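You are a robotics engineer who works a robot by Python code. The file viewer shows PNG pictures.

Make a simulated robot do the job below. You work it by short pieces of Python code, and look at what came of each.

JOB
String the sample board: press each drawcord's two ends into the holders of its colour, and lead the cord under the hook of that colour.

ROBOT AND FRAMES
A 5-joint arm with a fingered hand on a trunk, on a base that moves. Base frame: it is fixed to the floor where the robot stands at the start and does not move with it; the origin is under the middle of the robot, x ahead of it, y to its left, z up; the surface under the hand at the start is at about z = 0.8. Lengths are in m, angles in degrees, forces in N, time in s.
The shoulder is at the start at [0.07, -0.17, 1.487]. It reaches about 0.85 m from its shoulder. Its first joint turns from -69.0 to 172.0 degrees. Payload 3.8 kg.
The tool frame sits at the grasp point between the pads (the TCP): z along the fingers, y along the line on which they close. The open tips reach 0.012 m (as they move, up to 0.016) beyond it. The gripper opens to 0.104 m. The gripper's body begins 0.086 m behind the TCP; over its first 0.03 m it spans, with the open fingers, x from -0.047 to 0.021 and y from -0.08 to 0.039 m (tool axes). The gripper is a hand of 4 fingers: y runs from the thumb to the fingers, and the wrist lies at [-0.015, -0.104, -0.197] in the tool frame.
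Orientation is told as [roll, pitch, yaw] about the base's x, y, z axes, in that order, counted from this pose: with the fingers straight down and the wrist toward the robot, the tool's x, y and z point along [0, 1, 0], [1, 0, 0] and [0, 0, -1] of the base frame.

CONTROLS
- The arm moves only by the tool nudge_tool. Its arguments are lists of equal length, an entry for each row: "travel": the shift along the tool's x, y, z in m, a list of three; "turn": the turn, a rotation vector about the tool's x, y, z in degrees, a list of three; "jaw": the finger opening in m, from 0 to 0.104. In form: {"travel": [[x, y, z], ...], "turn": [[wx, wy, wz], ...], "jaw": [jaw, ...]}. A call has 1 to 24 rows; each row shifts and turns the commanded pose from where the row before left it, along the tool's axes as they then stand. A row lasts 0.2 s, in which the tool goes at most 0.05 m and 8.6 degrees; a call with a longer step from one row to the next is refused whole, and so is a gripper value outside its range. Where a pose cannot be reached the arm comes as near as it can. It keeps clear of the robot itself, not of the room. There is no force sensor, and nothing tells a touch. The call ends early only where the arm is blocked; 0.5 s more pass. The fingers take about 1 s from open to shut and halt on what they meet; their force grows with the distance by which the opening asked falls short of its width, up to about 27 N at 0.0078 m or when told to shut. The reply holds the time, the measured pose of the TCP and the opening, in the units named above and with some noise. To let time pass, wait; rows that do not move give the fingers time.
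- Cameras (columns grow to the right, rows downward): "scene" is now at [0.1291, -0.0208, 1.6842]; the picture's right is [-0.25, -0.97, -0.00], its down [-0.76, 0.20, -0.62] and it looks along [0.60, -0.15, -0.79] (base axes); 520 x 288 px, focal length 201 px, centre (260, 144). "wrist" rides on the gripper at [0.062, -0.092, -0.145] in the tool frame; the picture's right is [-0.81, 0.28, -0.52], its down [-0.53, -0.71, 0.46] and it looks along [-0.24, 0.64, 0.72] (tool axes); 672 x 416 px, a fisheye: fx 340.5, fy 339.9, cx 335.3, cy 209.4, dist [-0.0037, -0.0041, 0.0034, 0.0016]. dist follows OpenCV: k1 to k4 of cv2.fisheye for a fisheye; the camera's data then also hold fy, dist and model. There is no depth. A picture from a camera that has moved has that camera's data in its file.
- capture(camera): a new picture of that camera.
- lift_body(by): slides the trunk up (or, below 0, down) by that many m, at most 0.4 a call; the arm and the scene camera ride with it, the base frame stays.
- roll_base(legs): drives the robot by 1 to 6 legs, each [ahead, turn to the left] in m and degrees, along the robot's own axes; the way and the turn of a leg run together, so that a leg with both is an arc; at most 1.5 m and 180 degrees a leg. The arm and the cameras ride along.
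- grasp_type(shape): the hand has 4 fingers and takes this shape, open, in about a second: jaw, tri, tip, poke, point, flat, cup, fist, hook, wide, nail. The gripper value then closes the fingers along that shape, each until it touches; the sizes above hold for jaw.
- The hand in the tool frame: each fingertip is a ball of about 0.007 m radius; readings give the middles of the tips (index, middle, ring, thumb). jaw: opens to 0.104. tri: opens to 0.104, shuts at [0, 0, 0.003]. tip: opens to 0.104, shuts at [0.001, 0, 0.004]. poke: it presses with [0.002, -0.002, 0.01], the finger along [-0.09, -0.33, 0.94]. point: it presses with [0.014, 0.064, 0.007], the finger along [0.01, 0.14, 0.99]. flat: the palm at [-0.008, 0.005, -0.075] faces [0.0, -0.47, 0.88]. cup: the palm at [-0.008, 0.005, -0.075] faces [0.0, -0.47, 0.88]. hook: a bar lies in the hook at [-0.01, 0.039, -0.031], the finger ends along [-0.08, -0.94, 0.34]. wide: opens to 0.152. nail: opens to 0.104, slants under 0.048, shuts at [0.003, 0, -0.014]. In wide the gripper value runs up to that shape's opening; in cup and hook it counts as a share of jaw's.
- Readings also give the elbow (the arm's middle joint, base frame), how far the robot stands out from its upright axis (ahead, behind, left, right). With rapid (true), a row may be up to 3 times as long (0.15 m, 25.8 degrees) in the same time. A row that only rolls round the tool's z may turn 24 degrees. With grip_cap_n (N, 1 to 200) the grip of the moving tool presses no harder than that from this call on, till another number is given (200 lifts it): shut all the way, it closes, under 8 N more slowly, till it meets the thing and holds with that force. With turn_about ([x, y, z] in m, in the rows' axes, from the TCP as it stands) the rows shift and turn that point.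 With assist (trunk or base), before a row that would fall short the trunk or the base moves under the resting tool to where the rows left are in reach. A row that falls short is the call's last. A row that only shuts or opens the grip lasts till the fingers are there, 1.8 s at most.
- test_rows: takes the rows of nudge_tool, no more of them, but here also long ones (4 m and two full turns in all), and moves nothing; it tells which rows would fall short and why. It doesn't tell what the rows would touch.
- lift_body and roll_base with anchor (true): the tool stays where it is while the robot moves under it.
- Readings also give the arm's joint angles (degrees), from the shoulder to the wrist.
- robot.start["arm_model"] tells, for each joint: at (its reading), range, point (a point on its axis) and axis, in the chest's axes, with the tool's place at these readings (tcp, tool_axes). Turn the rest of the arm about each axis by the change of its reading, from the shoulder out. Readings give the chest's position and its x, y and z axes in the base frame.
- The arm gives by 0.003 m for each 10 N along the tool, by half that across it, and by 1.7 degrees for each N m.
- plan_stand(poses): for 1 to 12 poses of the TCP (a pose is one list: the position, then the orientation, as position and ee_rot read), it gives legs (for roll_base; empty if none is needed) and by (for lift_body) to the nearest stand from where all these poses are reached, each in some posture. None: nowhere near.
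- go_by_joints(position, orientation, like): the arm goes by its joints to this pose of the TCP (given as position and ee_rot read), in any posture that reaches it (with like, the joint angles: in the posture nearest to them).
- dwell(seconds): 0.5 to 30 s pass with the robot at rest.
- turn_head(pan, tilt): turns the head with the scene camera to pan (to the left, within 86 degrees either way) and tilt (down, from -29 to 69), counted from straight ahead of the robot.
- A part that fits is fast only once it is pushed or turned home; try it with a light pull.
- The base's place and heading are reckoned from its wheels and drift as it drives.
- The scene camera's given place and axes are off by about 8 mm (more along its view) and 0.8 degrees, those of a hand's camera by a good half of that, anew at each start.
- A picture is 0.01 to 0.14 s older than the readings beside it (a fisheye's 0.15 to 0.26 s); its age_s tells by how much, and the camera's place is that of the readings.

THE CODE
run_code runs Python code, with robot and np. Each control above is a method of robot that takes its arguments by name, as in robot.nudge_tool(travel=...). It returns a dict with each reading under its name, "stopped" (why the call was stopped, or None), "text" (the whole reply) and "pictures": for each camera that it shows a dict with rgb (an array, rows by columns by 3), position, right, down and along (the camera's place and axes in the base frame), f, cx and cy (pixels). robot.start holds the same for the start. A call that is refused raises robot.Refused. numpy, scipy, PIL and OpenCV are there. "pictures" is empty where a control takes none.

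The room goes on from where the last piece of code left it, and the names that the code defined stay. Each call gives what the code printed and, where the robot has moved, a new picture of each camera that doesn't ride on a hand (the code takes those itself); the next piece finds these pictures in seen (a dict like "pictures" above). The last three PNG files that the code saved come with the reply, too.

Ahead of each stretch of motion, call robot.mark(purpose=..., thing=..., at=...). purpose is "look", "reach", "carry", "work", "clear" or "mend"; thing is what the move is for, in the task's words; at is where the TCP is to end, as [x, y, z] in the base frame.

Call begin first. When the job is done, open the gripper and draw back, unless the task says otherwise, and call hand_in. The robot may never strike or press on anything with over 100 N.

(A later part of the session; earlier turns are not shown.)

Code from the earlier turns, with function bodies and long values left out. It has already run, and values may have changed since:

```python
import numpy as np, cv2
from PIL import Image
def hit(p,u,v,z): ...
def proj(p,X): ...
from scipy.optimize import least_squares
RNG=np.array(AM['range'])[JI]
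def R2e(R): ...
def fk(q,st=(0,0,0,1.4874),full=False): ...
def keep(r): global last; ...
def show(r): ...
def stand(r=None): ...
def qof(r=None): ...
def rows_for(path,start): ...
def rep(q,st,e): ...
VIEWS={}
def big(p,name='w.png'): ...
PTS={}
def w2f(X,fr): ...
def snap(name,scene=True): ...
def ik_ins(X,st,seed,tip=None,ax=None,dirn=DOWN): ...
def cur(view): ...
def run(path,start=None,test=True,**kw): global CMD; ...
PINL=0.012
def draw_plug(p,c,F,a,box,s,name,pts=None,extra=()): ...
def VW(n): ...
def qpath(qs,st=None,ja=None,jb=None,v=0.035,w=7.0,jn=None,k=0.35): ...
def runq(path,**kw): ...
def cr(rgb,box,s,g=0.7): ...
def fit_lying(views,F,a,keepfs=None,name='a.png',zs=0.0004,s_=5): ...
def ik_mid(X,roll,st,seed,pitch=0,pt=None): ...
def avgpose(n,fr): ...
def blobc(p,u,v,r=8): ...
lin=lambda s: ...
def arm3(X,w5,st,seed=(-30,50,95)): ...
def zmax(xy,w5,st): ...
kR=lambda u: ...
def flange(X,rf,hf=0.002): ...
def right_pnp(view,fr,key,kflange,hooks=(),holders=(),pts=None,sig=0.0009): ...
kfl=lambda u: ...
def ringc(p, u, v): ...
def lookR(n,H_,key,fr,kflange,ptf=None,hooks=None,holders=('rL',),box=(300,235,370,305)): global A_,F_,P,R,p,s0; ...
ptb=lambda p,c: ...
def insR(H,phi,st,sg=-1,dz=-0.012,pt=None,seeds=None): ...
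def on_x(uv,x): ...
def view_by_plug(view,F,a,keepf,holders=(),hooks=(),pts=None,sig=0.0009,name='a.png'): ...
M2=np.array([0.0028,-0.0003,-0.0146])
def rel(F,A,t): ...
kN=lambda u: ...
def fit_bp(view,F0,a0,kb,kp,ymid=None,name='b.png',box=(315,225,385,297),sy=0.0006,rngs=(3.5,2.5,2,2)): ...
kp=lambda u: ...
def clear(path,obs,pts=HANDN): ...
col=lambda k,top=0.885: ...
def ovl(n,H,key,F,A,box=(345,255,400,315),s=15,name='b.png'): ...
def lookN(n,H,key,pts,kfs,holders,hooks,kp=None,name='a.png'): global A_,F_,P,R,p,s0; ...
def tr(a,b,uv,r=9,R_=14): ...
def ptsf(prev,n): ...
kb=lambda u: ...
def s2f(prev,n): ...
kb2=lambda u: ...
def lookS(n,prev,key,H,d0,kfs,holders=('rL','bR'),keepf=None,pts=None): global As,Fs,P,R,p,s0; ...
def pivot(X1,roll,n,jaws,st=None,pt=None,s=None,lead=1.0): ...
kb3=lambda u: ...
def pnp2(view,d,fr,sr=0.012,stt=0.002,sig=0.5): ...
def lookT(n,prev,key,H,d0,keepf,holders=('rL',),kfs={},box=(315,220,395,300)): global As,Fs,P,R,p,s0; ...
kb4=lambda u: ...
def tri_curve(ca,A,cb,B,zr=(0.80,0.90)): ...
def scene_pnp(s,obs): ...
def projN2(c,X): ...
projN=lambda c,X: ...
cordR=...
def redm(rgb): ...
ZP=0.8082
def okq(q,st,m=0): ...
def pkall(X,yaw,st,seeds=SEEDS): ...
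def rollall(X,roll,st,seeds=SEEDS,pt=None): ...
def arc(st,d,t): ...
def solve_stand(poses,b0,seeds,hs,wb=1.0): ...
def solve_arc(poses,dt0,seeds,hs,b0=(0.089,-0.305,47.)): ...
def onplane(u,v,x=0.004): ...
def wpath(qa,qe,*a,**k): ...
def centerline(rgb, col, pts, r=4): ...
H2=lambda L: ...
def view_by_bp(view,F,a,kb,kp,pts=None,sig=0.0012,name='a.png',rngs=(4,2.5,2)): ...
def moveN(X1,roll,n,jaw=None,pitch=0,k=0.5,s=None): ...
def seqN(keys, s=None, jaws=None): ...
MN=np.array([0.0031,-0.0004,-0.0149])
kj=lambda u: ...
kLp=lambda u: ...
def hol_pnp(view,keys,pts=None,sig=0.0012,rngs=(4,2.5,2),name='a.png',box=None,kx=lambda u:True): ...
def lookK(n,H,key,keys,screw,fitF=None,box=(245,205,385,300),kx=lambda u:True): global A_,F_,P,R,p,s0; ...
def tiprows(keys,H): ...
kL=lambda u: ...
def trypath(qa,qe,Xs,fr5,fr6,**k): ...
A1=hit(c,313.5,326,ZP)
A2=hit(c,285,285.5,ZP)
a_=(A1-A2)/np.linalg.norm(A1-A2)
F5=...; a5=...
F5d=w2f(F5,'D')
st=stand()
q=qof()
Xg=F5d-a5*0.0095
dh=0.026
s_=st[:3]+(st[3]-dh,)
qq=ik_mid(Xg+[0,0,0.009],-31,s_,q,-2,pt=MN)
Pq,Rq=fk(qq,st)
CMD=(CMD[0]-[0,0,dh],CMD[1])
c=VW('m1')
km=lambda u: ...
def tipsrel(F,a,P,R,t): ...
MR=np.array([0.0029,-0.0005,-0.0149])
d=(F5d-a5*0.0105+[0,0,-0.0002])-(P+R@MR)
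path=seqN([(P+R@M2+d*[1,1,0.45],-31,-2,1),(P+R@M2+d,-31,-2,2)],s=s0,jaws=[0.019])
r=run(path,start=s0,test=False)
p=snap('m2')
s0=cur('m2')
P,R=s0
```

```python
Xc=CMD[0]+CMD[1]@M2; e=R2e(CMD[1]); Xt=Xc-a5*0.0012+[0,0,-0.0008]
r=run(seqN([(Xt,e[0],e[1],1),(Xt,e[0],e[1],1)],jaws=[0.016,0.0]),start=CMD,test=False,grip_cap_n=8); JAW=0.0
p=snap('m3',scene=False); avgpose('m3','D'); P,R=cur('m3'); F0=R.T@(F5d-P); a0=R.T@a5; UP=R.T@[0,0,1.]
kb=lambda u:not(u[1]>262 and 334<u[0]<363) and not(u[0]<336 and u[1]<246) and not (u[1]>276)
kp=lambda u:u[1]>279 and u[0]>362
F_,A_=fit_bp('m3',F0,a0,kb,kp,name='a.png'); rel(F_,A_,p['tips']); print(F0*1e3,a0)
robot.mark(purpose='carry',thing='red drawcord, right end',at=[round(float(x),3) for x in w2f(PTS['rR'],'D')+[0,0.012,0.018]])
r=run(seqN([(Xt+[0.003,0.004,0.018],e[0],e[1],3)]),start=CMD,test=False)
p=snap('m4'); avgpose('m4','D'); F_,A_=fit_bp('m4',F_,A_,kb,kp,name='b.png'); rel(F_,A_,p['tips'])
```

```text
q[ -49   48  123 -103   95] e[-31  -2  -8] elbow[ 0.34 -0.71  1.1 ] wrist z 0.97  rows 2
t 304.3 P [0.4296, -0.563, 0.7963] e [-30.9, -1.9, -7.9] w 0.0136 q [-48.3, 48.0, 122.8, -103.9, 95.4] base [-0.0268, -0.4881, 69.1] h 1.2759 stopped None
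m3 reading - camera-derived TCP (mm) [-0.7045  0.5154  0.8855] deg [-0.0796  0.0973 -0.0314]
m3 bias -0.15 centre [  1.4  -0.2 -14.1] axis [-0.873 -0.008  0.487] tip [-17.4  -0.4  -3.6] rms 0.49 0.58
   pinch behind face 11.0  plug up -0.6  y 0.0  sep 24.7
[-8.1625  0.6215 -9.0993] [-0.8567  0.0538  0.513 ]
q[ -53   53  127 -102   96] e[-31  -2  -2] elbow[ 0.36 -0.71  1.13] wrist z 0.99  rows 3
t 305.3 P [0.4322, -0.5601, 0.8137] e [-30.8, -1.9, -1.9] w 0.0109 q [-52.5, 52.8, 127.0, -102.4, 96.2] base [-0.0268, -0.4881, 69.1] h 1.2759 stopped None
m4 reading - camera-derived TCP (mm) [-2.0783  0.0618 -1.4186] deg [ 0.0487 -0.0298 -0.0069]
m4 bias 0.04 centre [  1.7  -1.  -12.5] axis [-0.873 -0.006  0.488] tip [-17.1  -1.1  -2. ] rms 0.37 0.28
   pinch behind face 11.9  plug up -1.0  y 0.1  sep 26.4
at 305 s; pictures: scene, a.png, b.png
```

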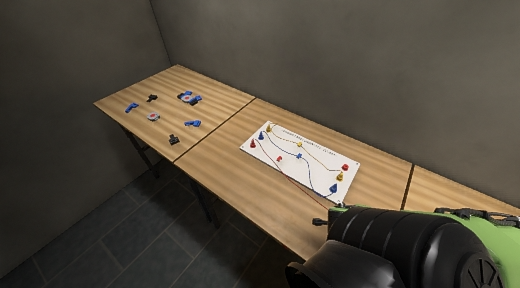

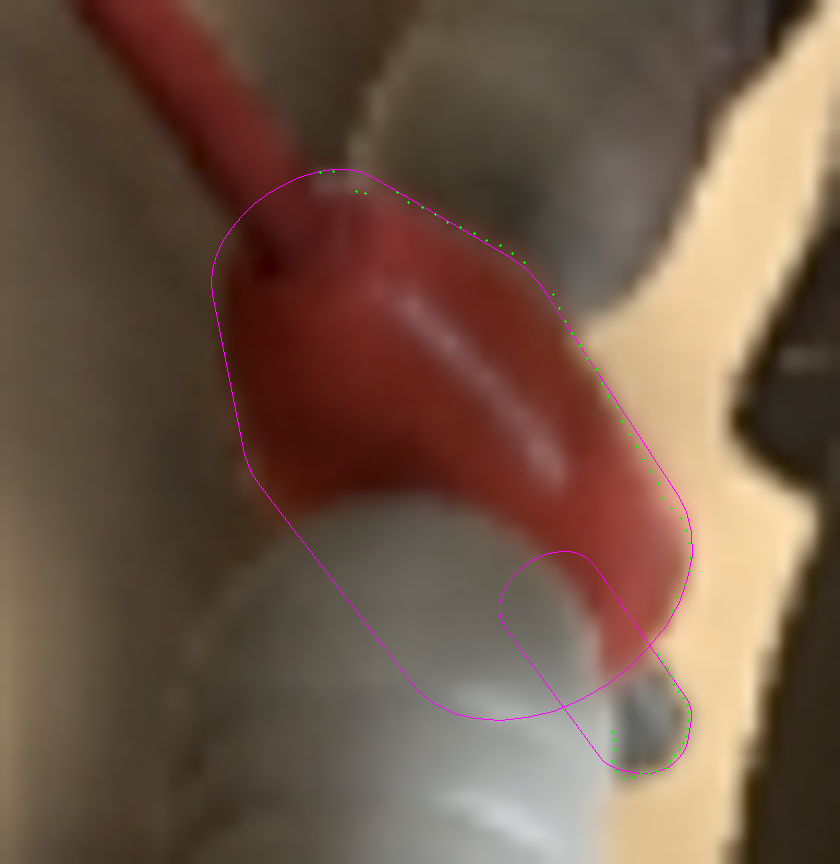

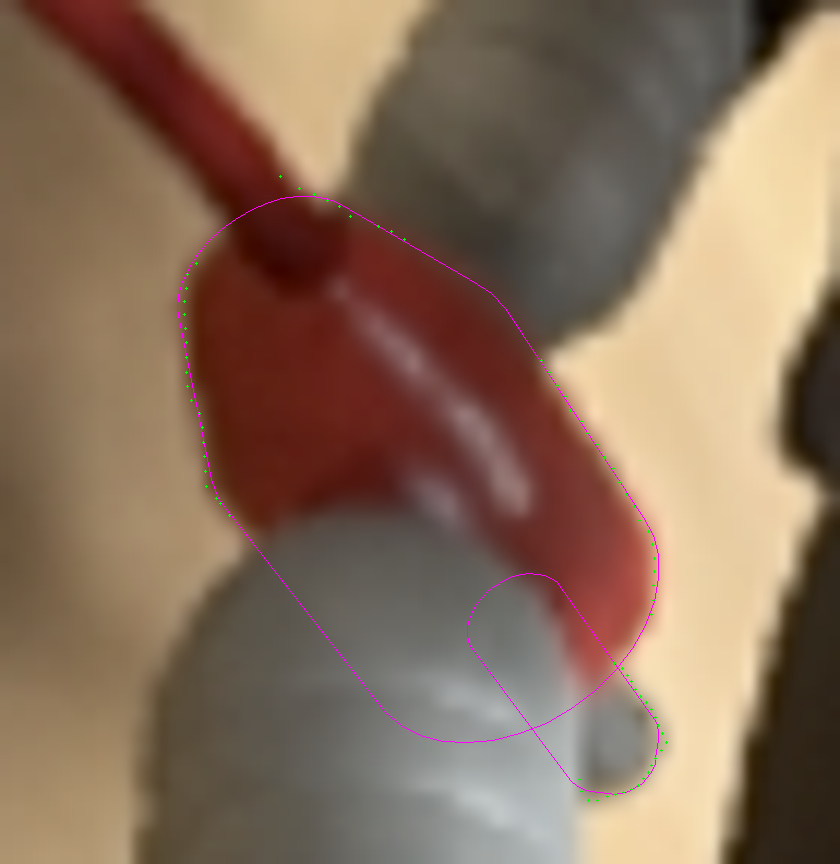

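```python
FT,AXT=F_,A_; TIP=FT+AXT*PINL; UP=np.cross([0,1,0],AXT); UP*=-np.sign(UP[2]); UP/=np.linalg.norm(UP)
HRR=w2f(PTS['rR'],'D'); st=stand(); qa=qof()
qe=ik_ins(HRR+[0,0,0.006],st,np.array([-27,58,40,55,126.])); print(rep(qe,st,0),rep(ik_ins(HRR+[0,0,-0.02],st,qe),st,0)); Pa=fk(qa,st)[0]; Pe=fk(qe,st)[0]; print(Pa,Pe)
o=tri_curve(VW('h18'),H2([(785,318),(765,296),(735,297),(712,322),(692,352)]),VW('i2'),H2([(212,284),(222,297),(250,297),(285,289),(310,288),(340,308),(400,340)]))
```

```text
q[-27  60  37  60 128] e[61  0 27] elbow[ 0.41 -0.63  1.11] wrist z 0.93  q[-24  56  35  57 126] e[61  0 22] elbow[ 0.4  -0.63  1.09] wrist z 0.91 
[ 0.433  -0.559   0.8144] [ 0.6482 -0.4314  0.8501]
(392.25, 158.75) [([0.601, -0.429, 0.844], [10.0, -174.0, 30.0]), ([0.597, -0.432, 0.847], [6.0, -177.0, 33.0])]
(382.25, 147.75) [([0.592, -0.43, 0.858], [2.0, -175.0, 44.0])]
(367.25, 148.25) [([0.59, -0.421, 0.859], [-1.0, -167.0, 45.0])]
(355.75, 160.75) [([0.594, -0.408, 0.847], [2.0, -154.0, 33.0])]
(345.75, 175.75) [([0.6, -0.392, 0.828], [6.0, -137.0, 14.0])]
at 305 s; pictures: none, as the robot has not moved
```

```python
cordY=np.array([[0.589,-0.435,0.85],[0.592,-0.43,0.86],[0.59,-0.421,0.861],[0.594,-0.408,0.848],[0.6,-0.392,0.828]])
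HANDN=np.array([[0.003,0.012,-0.014],[0.003,0.025,-0.019],[0.003,0.042,-0.033],[0.003,0.04,-0.06],[0.002,-0.013,-0.015],[0.002,-0.031,-0.015],[0.002,-0.045,-0.035],[0,-0.055,-0.06],[-0.009,-0.003,-0.055],[-0.025,-0.005,-0.063],[-0.012,0.008,-0.035],[-0.027,0.008,-0.042],[-0.014,0.032,-0.036],[-0.030,0.032,-0.040],[-0.04,0.035,-0.08],[0.018,0.035,-0.09],[-0.04,-0.07,-0.10],[0.018,-0.07,-0.10],[-0.04,0.03,-0.12],[0.018,0.03,-0.12],[-0.04,-0.02,-0.10],list(TIP)])
def tr2(Xs,f5,f6,**k):
    try: path,qs=trypath(qa,qe,[np.array(x) for x in Xs],f5,f6,v=0.026,w=6.8,ja=0,jb=0,**k)
    except AssertionError as e: print(e); return None
    cl=clear(path,[cordR,cordY],HANDN)
    for (P_,R_,j),q,c_ in zip(path,qs,cl): print((P_+R_@M2).round(3),R2e(R_).round(),q.round(),c_.round(3),(R_@AXT).round(1))
    return path
path=tr2([(0.43,-0.50,0.838),(0.455,-0.39,0.868),(0.55,-0.345,0.895),(0.64,-0.395,0.885)],(0.06,0.25,0.6,0.95),(-0.3,-0.8,-0.2,0.8))
```

```text
rows 31 worst mm 56.3 q min [ -66.   53.   37. -102.   71.] max [-27.  99. 137.  60. 128.]
[ 0.431 -0.538  0.831] [-30.  -0.   2.] [ -53.   54.  129. -101.   94.] [0.83  0.06  0.141] [ 0. -1.  0.]
[ 0.429 -0.526  0.836] [-30.   1.   7.] [-54.  56. 131. -99.  92.] [0.835 0.056 0.14 ] [ 0.1 -1.   0. ]
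[ 0.428 -0.513  0.842] [-29.   2.  12.] [-55.  59. 133. -97.  90.] [0.84  0.053 0.135] [ 0.2 -1.  -0. ]
[ 0.427 -0.499  0.847] [-29.   4.  18.] [-56.  61. 134. -94.  88.] [0.845 0.039 0.131] [ 0.3 -1.  -0. ]
[ 0.427 -0.485  0.852] [-28.   5.  24.] [-57.  64. 135. -91.  86.] [0.85  0.03  0.129] [ 0.4 -0.9 -0. ]
[ 0.427 -0.471  0.856] [-28.   6.  31.] [-57.  67. 136. -88.  83.] [0.854 0.031 0.13 ] [ 0.5 -0.9 -0. ]
[ 0.428 -0.457  0.86 ] [-28.   7.  37.] [-58.  70. 137. -85.  81.] [0.857 0.039 0.13 ] [ 0.6 -0.8 -0. ]
[ 0.428 -0.443  0.863] [-28.   8.  44.] [-59.  74. 137. -82.  78.] [0.861 0.044 0.128] [ 0.7 -0.7 -0. ]
[ 0.429 -0.43   0.866] [-28.   9.  51.] [-60.  78. 137. -78.  76.] [0.863 0.04  0.129] [ 0.8 -0.6 -0. ]
[ 0.431 -0.42   0.868] [-29.  11.  58.] [-61.  83. 137. -75.  74.] [0.865 0.04  0.133] [ 0.8 -0.5 -0. ]
[ 0.433 -0.413  0.87 ] [-31.  14.  65.] [-64.  89. 137. -73.  73.] [0.867 0.043 0.137] [ 0.9 -0.4  0. ]
[ 0.434 -0.405  0.87 ] [-32.  16.  72.] [-66.  95. 137. -70.  72.] [0.866 0.048 0.134] [ 1.  -0.3  0. ]
[ 0.443 -0.382  0.865] [-30.  17.  78.] [-65.  99. 133. -63.  71.] [0.861 0.062 0.129] [ 1.  -0.2  0. ]
[ 0.458 -0.357  0.859] [-27.  13.  80.] [-62.  99. 128. -54.  72.] [0.855 0.068 0.123] [ 1.  -0.2 -0. ]
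[ 0.477 -0.335  0.852] [-22.  10.  81.] [-60.  99. 122. -43.  75.] [0.848 0.077 0.114] [ 1.  -0.2 -0.1]
[ 0.502 -0.317  0.849] [-16.   6.  80.] [-58.  98. 114. -31.  79.] [0.842 0.08  0.104] [ 1.  -0.2 -0.2]
[ 0.531 -0.307  0.85 ] [-9.  4. 78.] [-56.  97. 105. -17.  85.] [0.84  0.082 0.094] [ 0.9 -0.2 -0.4]
[ 0.56  -0.307  0.854] [-2.  2. 75.] [-55.  96.  96.  -3.  90.] [0.842 0.086 0.078] [ 0.8 -0.2 -0.5]
[ 0.585 -0.316  0.862] [ 6.  2. 72.] [-54.  96.  87.   9.  96.] [0.848 0.091 0.063] [ 0.8 -0.3 -0.6]
[ 0.604 -0.331  0.872] [12.  3. 69.] [-54.  95.  79.  21. 103.] [0.856 0.096 0.055] [ 0.7 -0.3 -0.7]
[ 0.619 -0.351  0.884] [19.  5. 66.] [-55.  94.  71.  32. 109.] [0.866 0.101 0.051] [ 0.6 -0.3 -0.7]
[ 0.63  -0.373  0.898] [25.  8. 63.] [-55.  94.  65.  42. 115.] [0.879 0.106 0.054] [ 0.5 -0.4 -0.8]
[ 0.634 -0.384  0.904] [30.  7. 59.] [-53.  90.  61.  46. 117.] [0.884 0.109 0.056] [ 0.4 -0.4 -0.8]
[ 0.638 -0.389  0.905] [34.  4. 55.] [-49.  85.  60.  48. 118.] [0.883 0.108 0.055] [ 0.3 -0.3 -0.9]
[ 0.639 -0.392  0.902] [38.  1. 51.] [-44.  80.  58.  49. 119.] [0.88  0.106 0.052] [ 0.3 -0.3 -0.9]
[ 0.643 -0.398  0.9  ] [43. -1. 46.] [-41.  76.  55.  51. 121.] [0.877 0.105 0.05 ] [ 0.2 -0.2 -1. ]
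[ 0.647 -0.405  0.895] [47. -2. 42.] [-37.  72.  52.  53. 122.] [0.872 0.105 0.048] [ 0.2 -0.2 -1. ]
[ 0.651 -0.412  0.89 ] [51. -2. 38.] [-34.  68.  48.  55. 124.] [0.866 0.106 0.045] [ 0.1 -0.1 -1. ]
[ 0.654 -0.421  0.883] [55. -2. 34.] [-31.  65.  44.  57. 125.] [0.859 0.105 0.043] [ 0.1 -0.1 -1. ]
[ 0.655 -0.431  0.873] [59. -2. 30.] [-28.  62.  40.  59. 127.] [0.849 0.104 0.042] [ 0. -0. -1.]
[ 0.653 -0.442  0.86 ] [61. -0. 27.] [-27.  60.  37.  60. 128.] [0.836 0.101 0.043] [-0. -0. -1.]
at 305 s; pictures: none, as the robot has not moved
```

```python
st0=stand()
for dh in (0.06,0.075,0.09,0.105):
    s_=st0[:3]+(st0[3]+dh,); print(dh,rep(ik_ins(HRR+[0,0,0.006],s_,qe),s_,0),'|',rep(ik_ins(HRR+[0,0,-0.02],s_,qe),s_,0) if dh<0.1 else '')
def tr3(dh,Xs,f5,f6,show_=True):
    s_=st0[:3]+(st0[3]+dh,); qe_=ik_ins(HRR+[0,0,0.006],s_,qe)
    sch=[np.array([qa[3]+(qe_[3]-qa[3])*a,b]) for a,b in zip(f5,f6)]
    try: path,qs=wpath(qa,qe_,[np.array(x) for x in Xs],s_,sched=sch,v=0.026,w=6.8,ja=0,jb=0)
    except AssertionError as e: print(e); return None
    cl=clear(path,[cordR,cordY],HANDN)
    if show_:
        for (P_,R_,j),q,c_ in zip(path,qs,cl): print((P_+R_@M2).round(3),R2e(R_).round(),q.round(),c_.round(3),(R_@AXT).round(1))
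    return path
path=tr3(0.075,[(0.432,-0.49,0.878),(0.465,-0.385,0.872),(0.555,-0.345,0.885),(0.64,-0.395,0.88)],(0.06,0.2,0.55,0.92),(88,78,92,116))
```

```text
0.06 q[-19  51  31  53 124] e[61  0 15] elbow[ 0.39 -0.62  1.13] wrist z 0.93  | q[-15  47  26  52 122] e[61  0 10] elbow[ 0.38 -0.6   1.11] wrist z 0.91 
0.075 q[-17  49  28  53 123] e[61  0 12] elbow[ 0.38 -0.61  1.13] wrist z 0.93  | q[-11  45  21  52 120] e[61  0  7] elbow[ 0.37 -0.58  1.11] wrist z 0.91 
0.09 q[-14  47  25  52 121] e[61  0  9] elbow[ 0.38 -0.6   1.13] wrist z 0.93  | q[ -7  43  15  53 118] e[61  0  3] elbow[ 0.37 -0.56  1.12] wrist z 0.91 
0.105 q[-10  45  20  52 120] e[61  0  6] elbow[ 0.37 -0.58  1.14] wrist z 0.93  | 
rows 24 worst mm 0.0 q min [ -53.   49.   28. -102.   78.] max [-17.  85. 128.  53. 123.]
[ 0.431 -0.532  0.897] [-29.  -0.   0.] [ -51.   52.  127. -100.   94.] [0.896 0.099 0.159] [-0. -1. -0.]
[ 0.43  -0.513  0.894] [-26.   1.   3.] [-50.  52. 128. -98.  92.] [0.892 0.081 0.148] [ 0. -1. -0.]
[ 0.43  -0.493  0.892] [-24.   2.   6.] [-48.  51. 128. -95.  89.] [0.888 0.064 0.138] [ 0.1 -1.  -0.1]
[ 0.432 -0.47   0.889] [-21.   3.  10.] [-46.  51. 128. -91.  87.] [0.885 0.051 0.129] [ 0.2 -1.  -0.1]
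[ 0.436 -0.447  0.887] [-18.   3.  14.] [-44.  51. 127. -87.  84.] [0.881 0.045 0.121] [ 0.2 -1.  -0.2]
[ 0.441 -0.422  0.886] [-15.   3.  18.] [-42.  50. 126. -83.  81.] [0.879 0.049 0.117] [ 0.3 -0.9 -0.2]
[ 0.451 -0.398  0.885] [-12.   2.  22.] [-40.  51. 124. -77.  79.] [0.877 0.046 0.113] [ 0.3 -0.9 -0.3]
[ 0.466 -0.376  0.886] [-9. -0. 28.] [-40.  54. 122. -69.  78.] [0.877 0.052 0.105] [ 0.4 -0.8 -0.3]
[ 0.484 -0.362  0.889] [-7. -2. 35.] [-42.  59. 119. -59.  80.] [0.879 0.059 0.101] [ 0.5 -0.8 -0.4]
[ 0.502 -0.352  0.892] [-5. -3. 42.] [-45.  66. 115. -48.  83.] [0.881 0.065 0.094] [ 0.6 -0.7 -0.4]
[ 0.521 -0.346  0.895] [-4. -3. 50.] [-48.  74. 110. -36.  86.] [0.884 0.07  0.084] [ 0.7 -0.6 -0.4]
[ 0.544 -0.343  0.899] [-2. -1. 57.] [-52.  82. 103. -22.  90.] [0.887 0.071 0.074] [ 0.7 -0.5 -0.5]
[ 0.571 -0.348  0.901] [ 4. -0. 58.] [-53.  85.  93.  -6.  96.] [0.887 0.076 0.064] [ 0.7 -0.4 -0.6]
[ 0.585 -0.354  0.902] [11. -1. 55.] [-50.  81.  87.   3.  99.] [0.886 0.08  0.058] [ 0.6 -0.4 -0.6]
[ 0.597 -0.361  0.902] [17. -3. 50.] [-47.  77.  82.  10. 102.] [0.884 0.082 0.054] [ 0.5 -0.4 -0.7]
[ 0.607 -0.368  0.902] [24. -4. 46.] [-44.  74.  76.  16. 105.] [0.882 0.084 0.05 ] [ 0.5 -0.4 -0.8]
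[ 0.617 -0.376  0.901] [30. -5. 41.] [-41.  70.  71.  22. 108.] [0.88  0.087 0.045] [ 0.4 -0.3 -0.9]
[ 0.625 -0.383  0.9  ] [36. -5. 37.] [-37.  66.  65.  28. 110.] [0.878 0.09  0.042] [ 0.3 -0.3 -0.9]
[ 0.633 -0.391  0.897] [41. -5. 33.] [-34.  63.  59.  33. 113.] [0.875 0.092 0.04 ] [ 0.2 -0.2 -0.9]
[ 0.64  -0.4    0.894] [47. -5. 28.] [-30.  59.  53.  38. 115.] [0.871 0.094 0.038] [ 0.2 -0.2 -1. ]
[ 0.647 -0.41   0.888] [51. -4. 24.] [-26.  56.  47.  43. 117.] [0.865 0.096 0.038] [ 0.1 -0.1 -1. ]
[ 0.652 -0.42   0.881] [55. -3. 20.] [-23.  54.  40.  47. 119.] [0.857 0.096 0.036] [ 0.1 -0.1 -1. ]
[ 0.654 -0.431  0.872] [59. -2. 16.] [-20.  51.  34.  50. 121.] [0.848 0.096 0.035] [ 0. -0. -1.]
[ 0.653 -0.442  0.86 ] [61. -0. 12.] [-17.  49.  28.  53. 123.] [0.836 0.095 0.036] [-0. -0. -1.]
at 305 s; pictures: none, as the robot has not moved
```

```python
dh=0.062; args=([(0.432,-0.49,0.868),(0.463,-0.385,0.868),(0.555,-0.345,0.880),(0.638,-0.395,0.878)],(0.06,0.2,0.55,0.92),(88,76,90,116))
path=tr3(dh,*args,show_=False); print(clear(path,[cordR,cordY],HANDN).min(0))
r=keep(robot.lift_body(by=dh)); show(r); CMD=fk(qof(),stand())
p=snap('m5'); avgpose('m5','D'); big(p,'w.png'); F_,A_=fit_bp('m5',FT,AXT,kb,kp,name='b.png'); rel(F_,A_,p['tips'])
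Image.fromarray(cr(VIEWS['m5s']['rgb'],(230,110,380,240),7)).save('a.png')
```

```text
rows 31 worst mm 81.5 q min [ -66.   51.   31. -102.   76.] max [-19. 104. 128.  53. 124.]
[0.8361 0.041  0.0375]
t 306.5 P [0.4349, -0.5588, 0.876] e [-31.0, -2.0, -1.9] w 0.0108 q [-52.6, 53.0, 127.3, -102.8, 96.4] base [-0.0268, -0.4881, 69.1] h 1.3359 stopped None
m5 reading - camera-derived TCP (mm) [1.4985 1.279  0.7226] deg [-0.0733  0.048  -0.0821]
m5 bias 0.05 centre [  1.4  -0.9 -11.9] axis [-0.874 -0.007  0.486] tip [-17.4  -1.1  -1.4] rms 0.39 0.31
   pinch behind face 12.5  plug up -1.4  y 0.1  sep 26.4
at 307 s; pictures: scene, w.png, b.png, a.png
```

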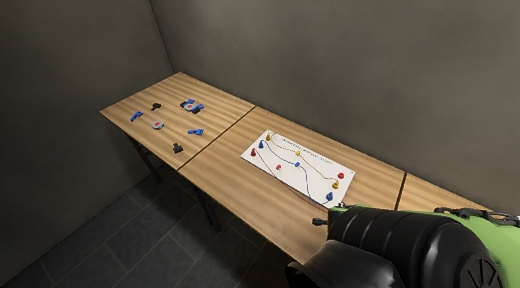

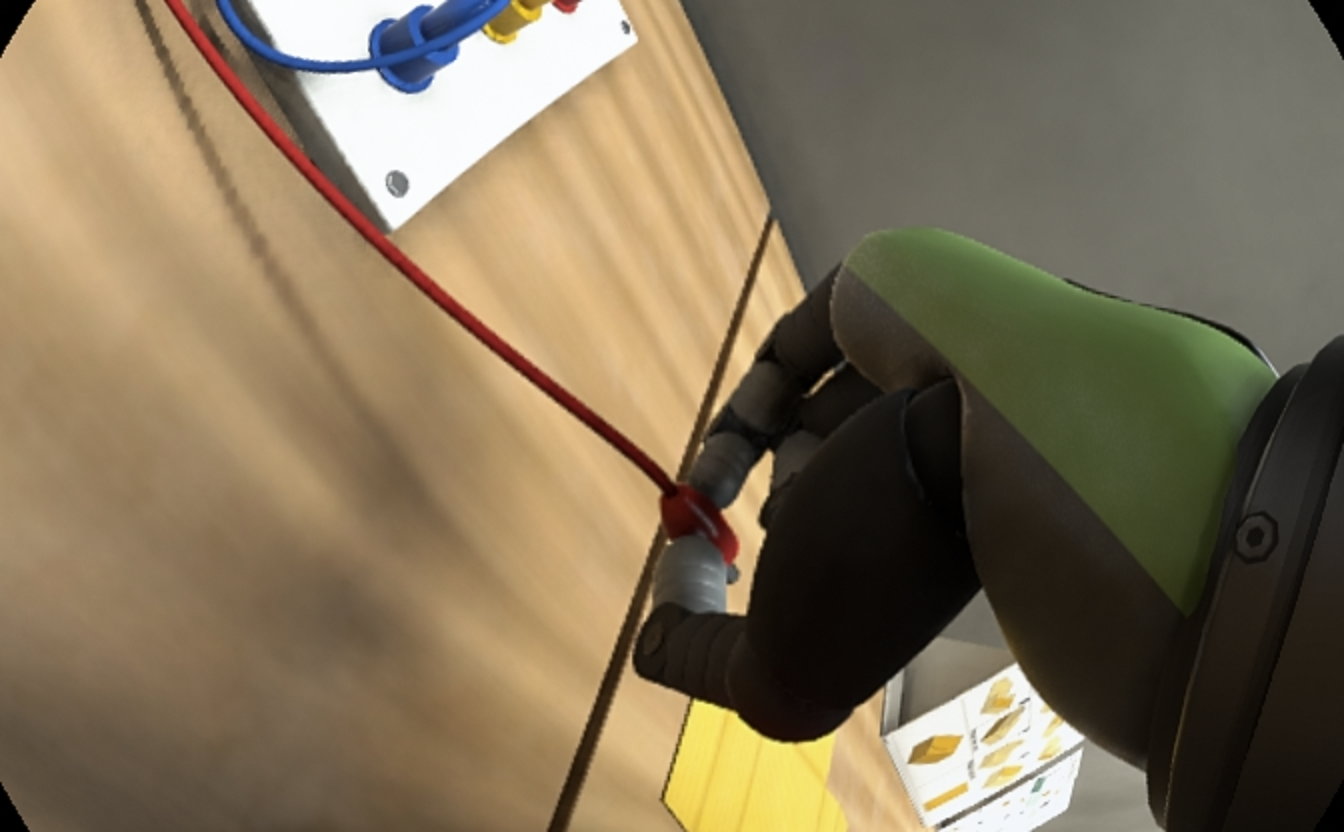

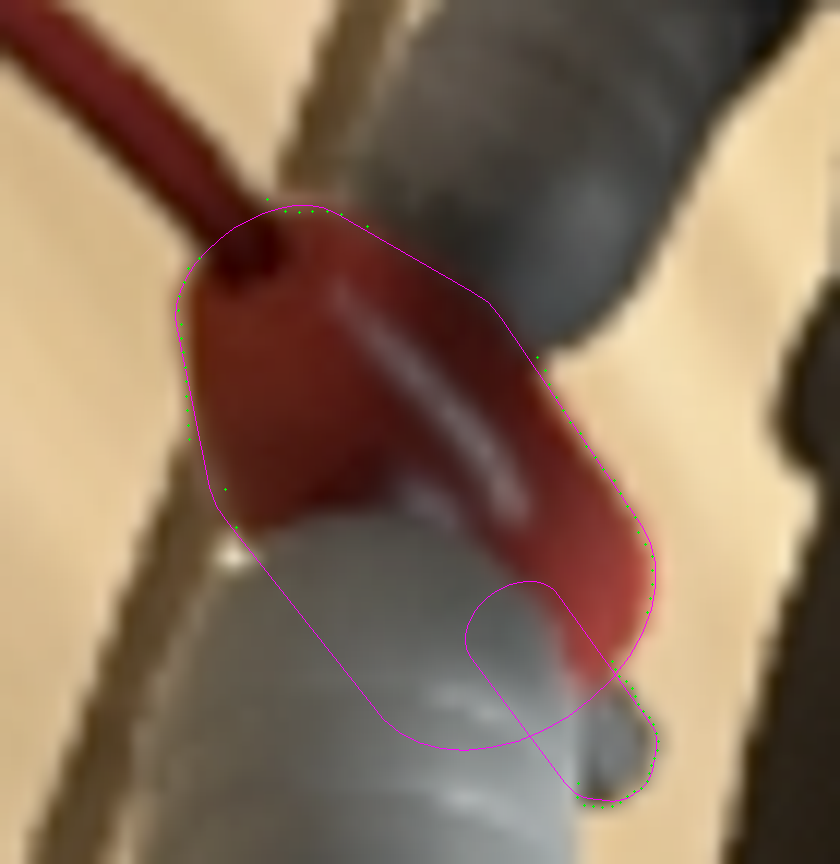

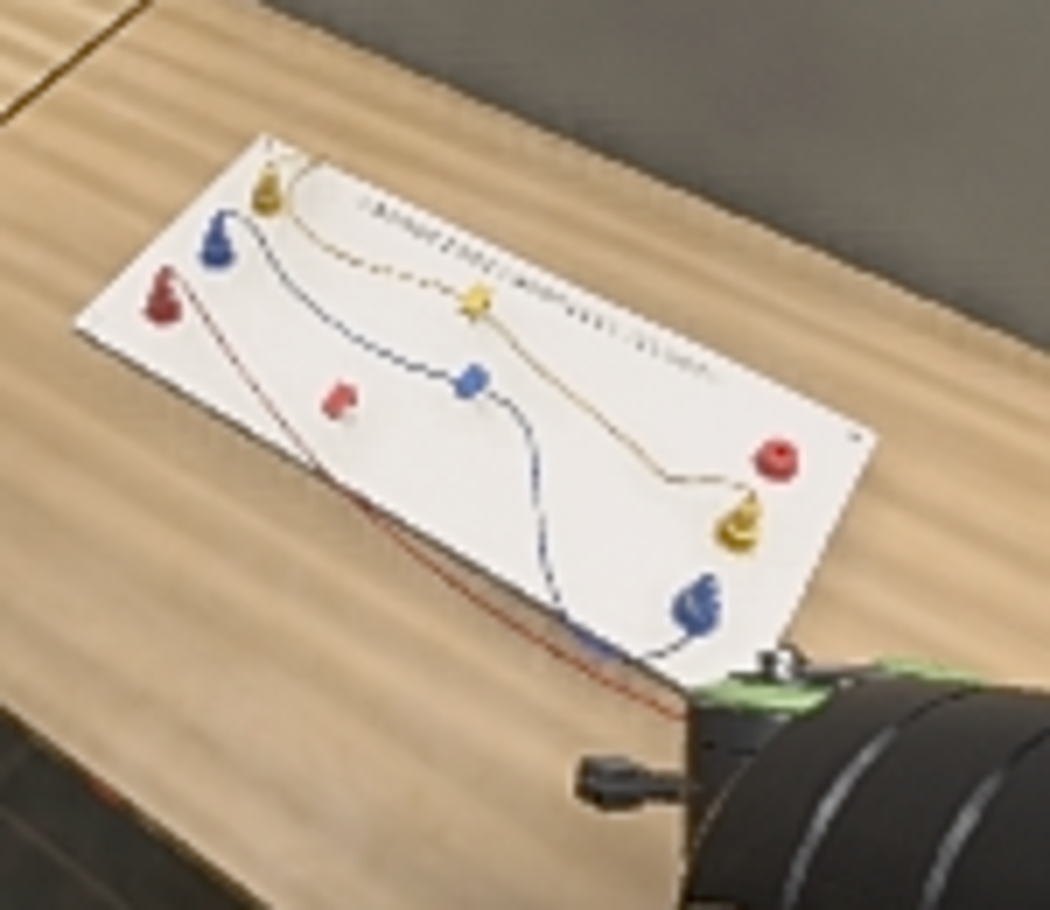

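```python
FT,AXT=F_,A_; TIP=FT+AXT*PINL
st=stand(); qa=qof(); qe=ik_ins(HRR+[0,0,0.006],st,qe)
Vs=[(0.432,-0.47,0.884),(0.468,-0.378,0.884),(0.555,-0.345,0.89),(0.635,-0.392,0.892)]
def via_opt(X,qm):
    f=lambda x:np.r_[((lambda P_,R_:P_+R_@M2)(*fk(x,st))-X)*1000,(x-qm)*[0.1,0.3,0.05,0.05,0.05]]
    return least_squares(f,np.array(qm,float),bounds=(RNG[:,0]+[5,15,5,8,5],RNG[:,1]-[5,5,14,8,5])).x
qv=[via_opt(np.array(X),np.array(qm)) for X,qm in zip(Vs,[(-46,52,128,-92,90),(-40,52,122,-70,88),(-36,55,102,-30,98),(-30,57,62,25,114)])]
for q in qv: print(rep(q,st,0))
path=qpath([qa]+qv+[ik_ins(HRR+[0,0.003,0.02],st,qe),qe],ja=0,jb=0,v=0.026,w=6.8); cl=clear(path,[cordR,cordY],HANDN); q=qa
for (P_,R_,j),c_ in zip(path,cl): print((P_+R_@M2).round(3),R2e(R_).round(),c_.round(3),(R_@AXT).round(1))
print(robot.test_rows(**rows_for(path[:24],fk(qa,st)))['text'][:300])
```

```text
q[-46  52 129 -94  90] e[-20   2   8] elbow[ 0.36 -0.7   1.17] wrist z 1.06 
q[-38  53 124 -78  88] e[-6 -2 15] elbow[ 0.37 -0.67  1.16] wrist z 1.06 
q[-32  57 111 -67  97] e[ 2 -9  9] elbow[ 0.4  -0.65  1.16] wrist z 1.05 
q[-28  59  51  44 119] e[53 -4 29] elbow[ 0.41 -0.64  1.17] wrist z 0.98 
[ 0.431 -0.532  0.887] [-29.  -1.   0.] [0.885 0.093 0.155] [-0. -1. -0.]
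[ 0.429 -0.512  0.886] [-26.   0.   3.] [0.884 0.076 0.145] [ 0. -1. -0.]
[ 0.43  -0.491  0.885] [-23.   1.   5.] [0.881 0.06  0.136] [ 0.1 -1.  -0.1]
[ 0.432 -0.468  0.884] [-20.   2.   8.] [0.879 0.047 0.127] [ 0.1 -1.  -0.2]
[ 0.437 -0.444  0.883] [-17.   2.  11.] [0.876 0.042 0.119] [ 0.2 -1.  -0.2]
[ 0.443 -0.42   0.882] [-13.   1.  13.] [0.874 0.045 0.114] [ 0.2 -0.9 -0.3]
[ 0.454 -0.395  0.882] [-9. -0. 15.] [0.873 0.045 0.111] [ 0.2 -0.9 -0.3]
[ 0.472 -0.375  0.885] [-6. -2. 15.] [0.874 0.052 0.1  ] [ 0.3 -0.9 -0.4]
[ 0.497 -0.362  0.888] [-4. -5. 13.] [0.877 0.054 0.088] [ 0.2 -0.9 -0.4]
[ 0.526 -0.355  0.892] [-2. -7. 11.] [0.88  0.059 0.078] [ 0.2 -0.9 -0.5]
[ 0.553 -0.346  0.89 ] [ 2. -9.  9.] [0.877 0.077 0.063] [ 0.2 -0.8 -0.5]
[ 0.58  -0.334  0.884] [ 7. -9. 10.] [0.869 0.092 0.06 ] [ 0.2 -0.8 -0.6]
[ 0.601 -0.323  0.876] [14. -9. 13.] [0.859 0.079 0.063] [ 0.3 -0.7 -0.7]
[ 0.613 -0.318  0.871] [20. -8. 17.] [0.853 0.075 0.069] [ 0.3 -0.6 -0.8]
[ 0.618 -0.318  0.87 ] [26. -8. 21.] [0.85  0.076 0.059] [ 0.3 -0.5 -0.8]
[ 0.619 -0.323  0.872] [32. -7. 25.] [0.851 0.08  0.052] [ 0.3 -0.4 -0.9]
[ 0.621 -0.335  0.877] [38. -6. 28.] [0.854 0.086 0.052] [ 0.3 -0.3 -0.9]
[ 0.624 -0.355  0.884] [45. -6. 30.] [0.861 0.086 0.045] [ 0.2 -0.2 -1. ]
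[ 0.631 -0.379  0.89 ] [50. -5. 30.] [0.867 0.086 0.039] [ 0.2 -0.1 -1. ]
[ 0.639 -0.402  0.892] [55. -4. 27.] [0.868 0.092 0.036] [ 0.1 -0.1 -1. ]
[ 0.647 -0.422  0.888] [58. -2. 23.] [0.864 0.097 0.038] [ 0. -0. -1.]
[ 0.653 -0.437  0.877] [61. -1. 19.] [0.853 0.1   0.04 ] [ 0. -0. -1.]
[ 0.653 -0.442  0.86 ] [61. -0. 15.] [0.837 0.097 0.038] [-0. -0. -1.]
every row is in reach
fingertips at the last pose, as now bent (base frame): [[0.665, -0.439, 0.86], [0.662, -0.483, 0.87], [0.664, -0.497, 0.859], [0.64, -0.447, 0.86]]
at 307 s; pictures: scene
```

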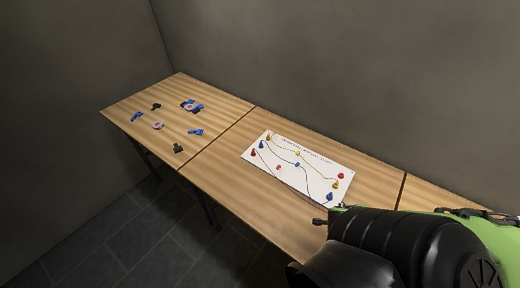

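```python
Vs=[(0.432,-0.48,0.886),(0.468,-0.397,0.891),(0.535,-0.373,0.897),(0.582,-0.372,0.90),(0.615,-0.383,0.899),(0.641,-0.405,0.892)]
qv=[via_opt(np.array(X),np.array(qm)) for X,qm in zip(Vs,[(-47,52,128,-94,91),(-42,54,124,-76,90),(-39,58,112,-50,96),(-38,62,95,-15,104),(-34,62,72,18,112),(-27,58,50,42,119)])]
for q in qv: print(rep(q,st,0))
path=qpath([qa]+qv+[ik_ins(HRR+[0,0.003,0.019],st,qe),qe],ja=0,jb=0,v=0.026,w=6.8); cl=clear(path,[cordR,cordY],HANDN); q=qa
for (P_,R_,j),c_ in zip(path,cl): print((P_+R_@M2).round(3),R2e(R_).round(),c_.round(3),(R_@AXT).round(1))
print(len(path),robot.test_rows(**rows_for(path[:24],fk(qa,st)))['text'][:300])
```

```text
q[-47  52 129 -96  91] e[-22   1   6] elbow[ 0.36 -0.7   1.17] wrist z 1.06 
q[-40  55 126 -83  90] e[-10  -2  13] elbow[ 0.38 -0.68  1.17] wrist z 1.07 
q[-36  59 117 -75  95] e[-6 -8 12] elbow[ 0.4  -0.66  1.18] wrist z 1.06 
q[-37  64 110 -67 102] e[ -3 -12  10] elbow[ 0.42 -0.65  1.2 ] wrist z 1.06 
q[-34  63  59  40 116] e[48 -4 36] elbow[ 0.42 -0.65  1.19] wrist z 1.00 
q[-28  58  47  47 120] e[54 -4 27] elbow[ 0.41 -0.64  1.16] wrist z 0.98 
[ 0.43  -0.532  0.887] [-29.  -1.  -0.] [0.885 0.094 0.156] [-0. -1. -0.]
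[ 0.429 -0.513  0.886] [-26.   0.   2.] [0.884 0.078 0.146] [ 0. -1. -0.]
[ 0.43  -0.493  0.886] [-24.   1.   4.] [0.882 0.062 0.136] [ 0.1 -1.  -0.1]
[ 0.434 -0.471  0.886] [-21.   1.   7.] [0.881 0.05  0.128] [ 0.1 -1.  -0.1]
[ 0.439 -0.449  0.887] [-17.   1.   9.] [0.881 0.043 0.119] [ 0.1 -1.  -0.2]
[ 0.448 -0.426  0.888] [-14.  -0.  11.] [0.881 0.045 0.112] [ 0.2 -0.9 -0.3]
[ 0.461 -0.404  0.89 ] [-11.  -2.  13.] [0.882 0.04  0.106] [ 0.2 -0.9 -0.3]
[ 0.482 -0.387  0.892] [-8. -4. 14.] [0.883 0.039 0.097] [ 0.2 -0.9 -0.4]
[ 0.508 -0.377  0.894] [-7. -6. 13.] [0.884 0.039 0.084] [ 0.2 -0.9 -0.4]
[ 0.535 -0.373  0.897] [-6. -8. 12.] [0.887 0.048 0.062] [ 0.2 -0.9 -0.4]
[ 0.564 -0.374  0.9  ] [ -5. -11.  10.] [0.89  0.061 0.045] [ 0.2 -0.9 -0.4]
[ 0.592 -0.369  0.898] [ -1. -12.  11.] [0.885 0.073 0.042] [ 0.3 -0.9 -0.5]
[ 0.611 -0.358  0.888] [  5. -10.  14.] [0.874 0.082 0.047] [ 0.3 -0.8 -0.6]
[ 0.618 -0.35   0.88 ] [11. -9. 18.] [0.864 0.085 0.051] [ 0.3 -0.7 -0.6]
[ 0.618 -0.345  0.876] [16. -7. 22.] [0.858 0.084 0.051] [ 0.3 -0.6 -0.7]
[ 0.614 -0.343  0.874] [22. -5. 27.] [0.855 0.081 0.051] [ 0.3 -0.5 -0.8]
[ 0.609 -0.345  0.876] [28. -4. 31.] [0.856 0.078 0.049] [ 0.3 -0.4 -0.8]
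[ 0.605 -0.351  0.881] [34. -3. 34.] [0.86  0.076 0.047] [ 0.3 -0.4 -0.9]
[ 0.605 -0.363  0.89 ] [40. -3. 37.] [0.867 0.074 0.047] [ 0.3 -0.3 -0.9]
[ 0.612 -0.379  0.898] [46. -4. 37.] [0.875 0.079 0.042] [ 0.2 -0.2 -1. ]
[ 0.628 -0.394  0.898] [51. -4. 32.] [0.874 0.088 0.038] [ 0.1 -0.1 -1. ]
[ 0.642 -0.406  0.892] [54. -4. 27.] [0.868 0.094 0.038] [ 0.1 -0.1 -1. ]
[ 0.649 -0.422  0.885] [58. -2. 23.] [0.862 0.098 0.038] [ 0.1 -0.  -1. ]
[ 0.653 -0.437  0.876] [61. -1. 19.] [0.853 0.1   0.04 ] [ 0. -0. -1.]
[ 0.653 -0.442  0.86 ] [61. -0. 15.] [0.837 0.097 0.038] [-0. -0. -1.]
25 every row is in reach
fingertips at the last pose, as now bent (base frame): [[0.665, -0.433, 0.876], [0.664, -0.477, 0.886], [0.667, -0.491, 0.875], [0.64, -0.442, 0.876]]
at 307 s; pictures: scene
```

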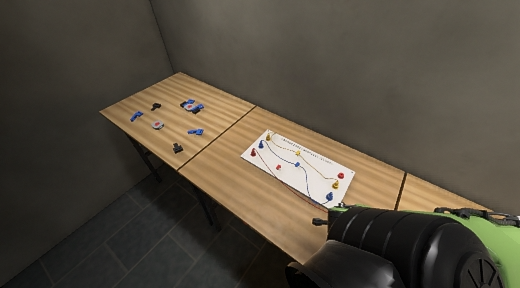

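```python
Xs=[(0.434,-0.487,0.873),(0.468,-0.399,0.877),(0.538,-0.371,0.881),(0.598,-0.362,0.880),(0.626,-0.374,0.880),(0.642,-0.402,0.876),(0.649,-0.428,0.864)]
sch=[(-96,91),(-83,90),(-70,95),(-42,100),(8,110),(42,119),(51,123)]
path,qs=wpath(qa,qe,[np.array(x) for x in Xs],st,sched=[np.array(s_,float) for s_ in sch],v=0.027,w=6.8,ja=0,jb=0); cl=clear(path,[cordR,cordY],HANDN)
for (P_,R_,j),q,c_ in zip(path,qs,cl): print((P_+R_@M2).round(3),R2e(R_).round(),q.round(),c_.round(3))
print(len(path),robot.test_rows(**rows_for(path[:24],fk(qa,st)))['text'][:100])
```

```text
rows 32 worst mm 75.0 q min [ -66.   51.   31. -103.   90.] max [-19. 102. 129.  54. 124.]
[ 0.431 -0.531  0.886] [-29.  -1.   0.] [ -51.   53.  128. -101.   94.] [0.885 0.093 0.154]
[ 0.43  -0.512  0.885] [-26.   0.   2.] [-49.  52. 129. -99.  93.] [0.883 0.076 0.144]
[ 0.432 -0.491  0.885] [-23.   1.   4.] [-48.  52. 129. -97.  91.] [0.882 0.06  0.134]
[ 0.435 -0.469  0.886] [-20.   1.   6.] [-46.  52. 129. -95.  91.] [0.881 0.049 0.126]
[ 0.44  -0.446  0.887] [-17.   0.   8.] [-44.  52. 129. -92.  90.] [0.88  0.043 0.118]
[ 0.447 -0.423  0.888] [-13.  -0.  10.] [-42.  52. 128. -89.  90.] [0.881 0.047 0.112]
[ 0.46  -0.401  0.89 ] [-10.  -2.  12.] [-40.  53. 127. -85.  90.] [0.881 0.042 0.107]
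[ 0.48  -0.384  0.892] [-8. -3. 14.] [-39.  55. 124. -80.  91.] [0.882 0.042 0.098]
[ 0.506 -0.375  0.894] [-7. -6. 15.] [-38.  58. 121. -76.  93.] [0.884 0.041 0.085]
[ 0.534 -0.368  0.895] [-5. -8. 16.] [-38.  61. 116. -70.  95.] [0.884 0.051 0.064]
[ 0.562 -0.362  0.895] [-4. -9. 20.] [-39.  66. 111. -61.  97.] [0.884 0.065 0.05 ]
[ 0.584 -0.359  0.894] [-4. -9. 28.] [-43.  72. 106. -49.  99.] [0.883 0.07  0.047]
[ 0.597 -0.36   0.894] [-5. -7. 35.] [-48.  79. 103. -39. 100.] [0.883 0.073 0.049]
[ 0.603 -0.362  0.894] [-7. -4. 43.] [-52.  85. 100. -32. 102.] [0.884 0.078 0.051]
[ 0.606 -0.361  0.894] [-9.  0. 49.] [-57.  92.  97. -26. 103.] [0.884 0.083 0.049]
[ 0.615 -0.363  0.892] [-4.  4. 53.] [-59.  94.  90. -12. 106.] [0.88  0.091 0.047]
[ 0.621 -0.368  0.894] [ 1.  7. 56.] [-61.  97.  84.  -0. 108.] [0.881 0.097 0.048]
[ 0.625 -0.372  0.897] [ 2. 12. 61.] [-66. 102.  79.   9. 110.] [0.884 0.103 0.053]
[ 0.629 -0.385  0.909] [ 9. 15. 62.] [-66. 101.  72.  22. 113.] [0.894 0.111 0.062]
[ 0.631 -0.402  0.925] [16. 17. 62.] [-66. 100.  66.  35. 117.] [0.908 0.119 0.07 ]
[ 0.631 -0.426  0.939] [23. 20. 60.] [-66.  97.  60.  45. 120.] [0.921 0.131 0.078]
[ 0.628 -0.455  0.946] [28. 22. 57.] [-66.  94.  55.  53. 124.] [0.927 0.135 0.088]
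[ 0.647 -0.461  0.952] [29. 16. 52.] [-60.  89.  53.  53. 124.] [0.932 0.153 0.103]
[ 0.66  -0.469  0.953] [32. 11. 47.] [-55.  84.  50.  53. 124.] [0.932 0.164 0.113]
[ 0.669 -0.475  0.95 ] [35.  7. 42.] [-50.  79.  47.  53. 124.] [0.928 0.168 0.119]
[ 0.674 -0.479  0.942] [38.  4. 37.] [-45.  74.  45.  53. 124.] [0.92  0.167 0.118]
[ 0.675 -0.48   0.931] [42.  2. 33.] [-40.  70.  42.  53. 124.] [0.909 0.16  0.114]
[ 0.674 -0.478  0.918] [46.  0. 29.] [-35.  66.  40.  53. 124.] [0.895 0.15  0.102]
[ 0.67  -0.472  0.904] [50. -1. 25.] [-31.  62.  38.  53. 124.] [0.88  0.137 0.087]
[ 0.665 -0.463  0.888] [54. -1. 21.] [-27.  58.  36.  53. 124.] [0.865 0.122 0.069]
[ 0.658 -0.451  0.873] [58. -1. 18.] [-23.  54.  34.  53. 124.] [0.85  0.107 0.05 ]
[ 0.653 -0.442  0.86 ] [61. -0. 15.] [-19.  51.  31.  54. 124.] [0.837 0.097 0.038]
32 every row is in reach
fingertips at the last pose, as now bent (base frame): [[0.669, -0.46, 0.95],
at 307 s; pictures: scene
```

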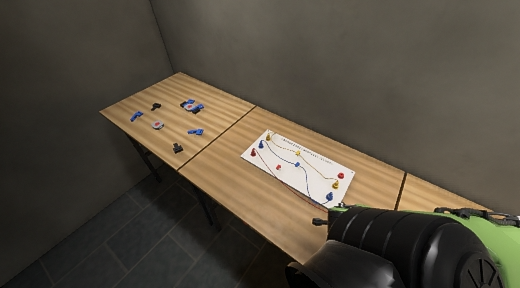

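```python
path=qpath([qa]+qv+[ik_ins(HRR+[0,0.003,0.019],st,qe),qe],ja=0,jb=0,v=0.027,w=7.2); print(len(path),clear(path,[cordR,cordY],HANDN).min(0))
r=runq(path,grip_cap_n=8); print(qof()-qe)
p=snap('n0'); avgpose('n0','D'); big(p,'w.png'); c=VW('n0'); print({k:proj(c,PTS[k]).round(1).tolist() for k in ('s1','s2','s3','s4','rL','rR')})
F_,A_=fit_bp('n0',FT,AXT,kb,None,name='b.png'); rel(F_,A_,p['tips'])
Image.fromarray(cr(VIEWS['n0s']['rgb'],(230,110,380,240),7)).save('a.png')
```

```text
24 [0.8367 0.0389 0.0374]
t 311.8 P [0.6503, -0.4319, 0.8504] e [60.8, -0.2, 15.3] w 0.0102 q [-19.5, 51.0, 31.3, 53.4, 123.9] base [-0.0268, -0.4881, 69.1] h 1.3385 stopped None
[-0.1185 -0.1623  0.3685 -0.4485 -0.0099]
n0 reading - camera-derived TCP (mm) [ 0.2229 -0.5141  0.7206] deg [ 0.0767  0.0622 -0.1305]
{'s1': [185.6, 187.6], 's2': [470.8, 248.8], 's3': [258.5, 563.7], 's4': [99.0, 286.2], 'rL': [107.6, 270.8], 'rR': [370.7, 294.6]}
n0 bias -0.02 centre [  2.   -0.8 -11.9] axis [-0.832  0.1    0.546] tip [-15.9   1.4  -0.1] rms 0.44 None
   pinch behind face 11.8  plug up -1.7  y -0.2  sep 23.6
at 312 s; pictures: scene, w.png, b.png, a.png
```

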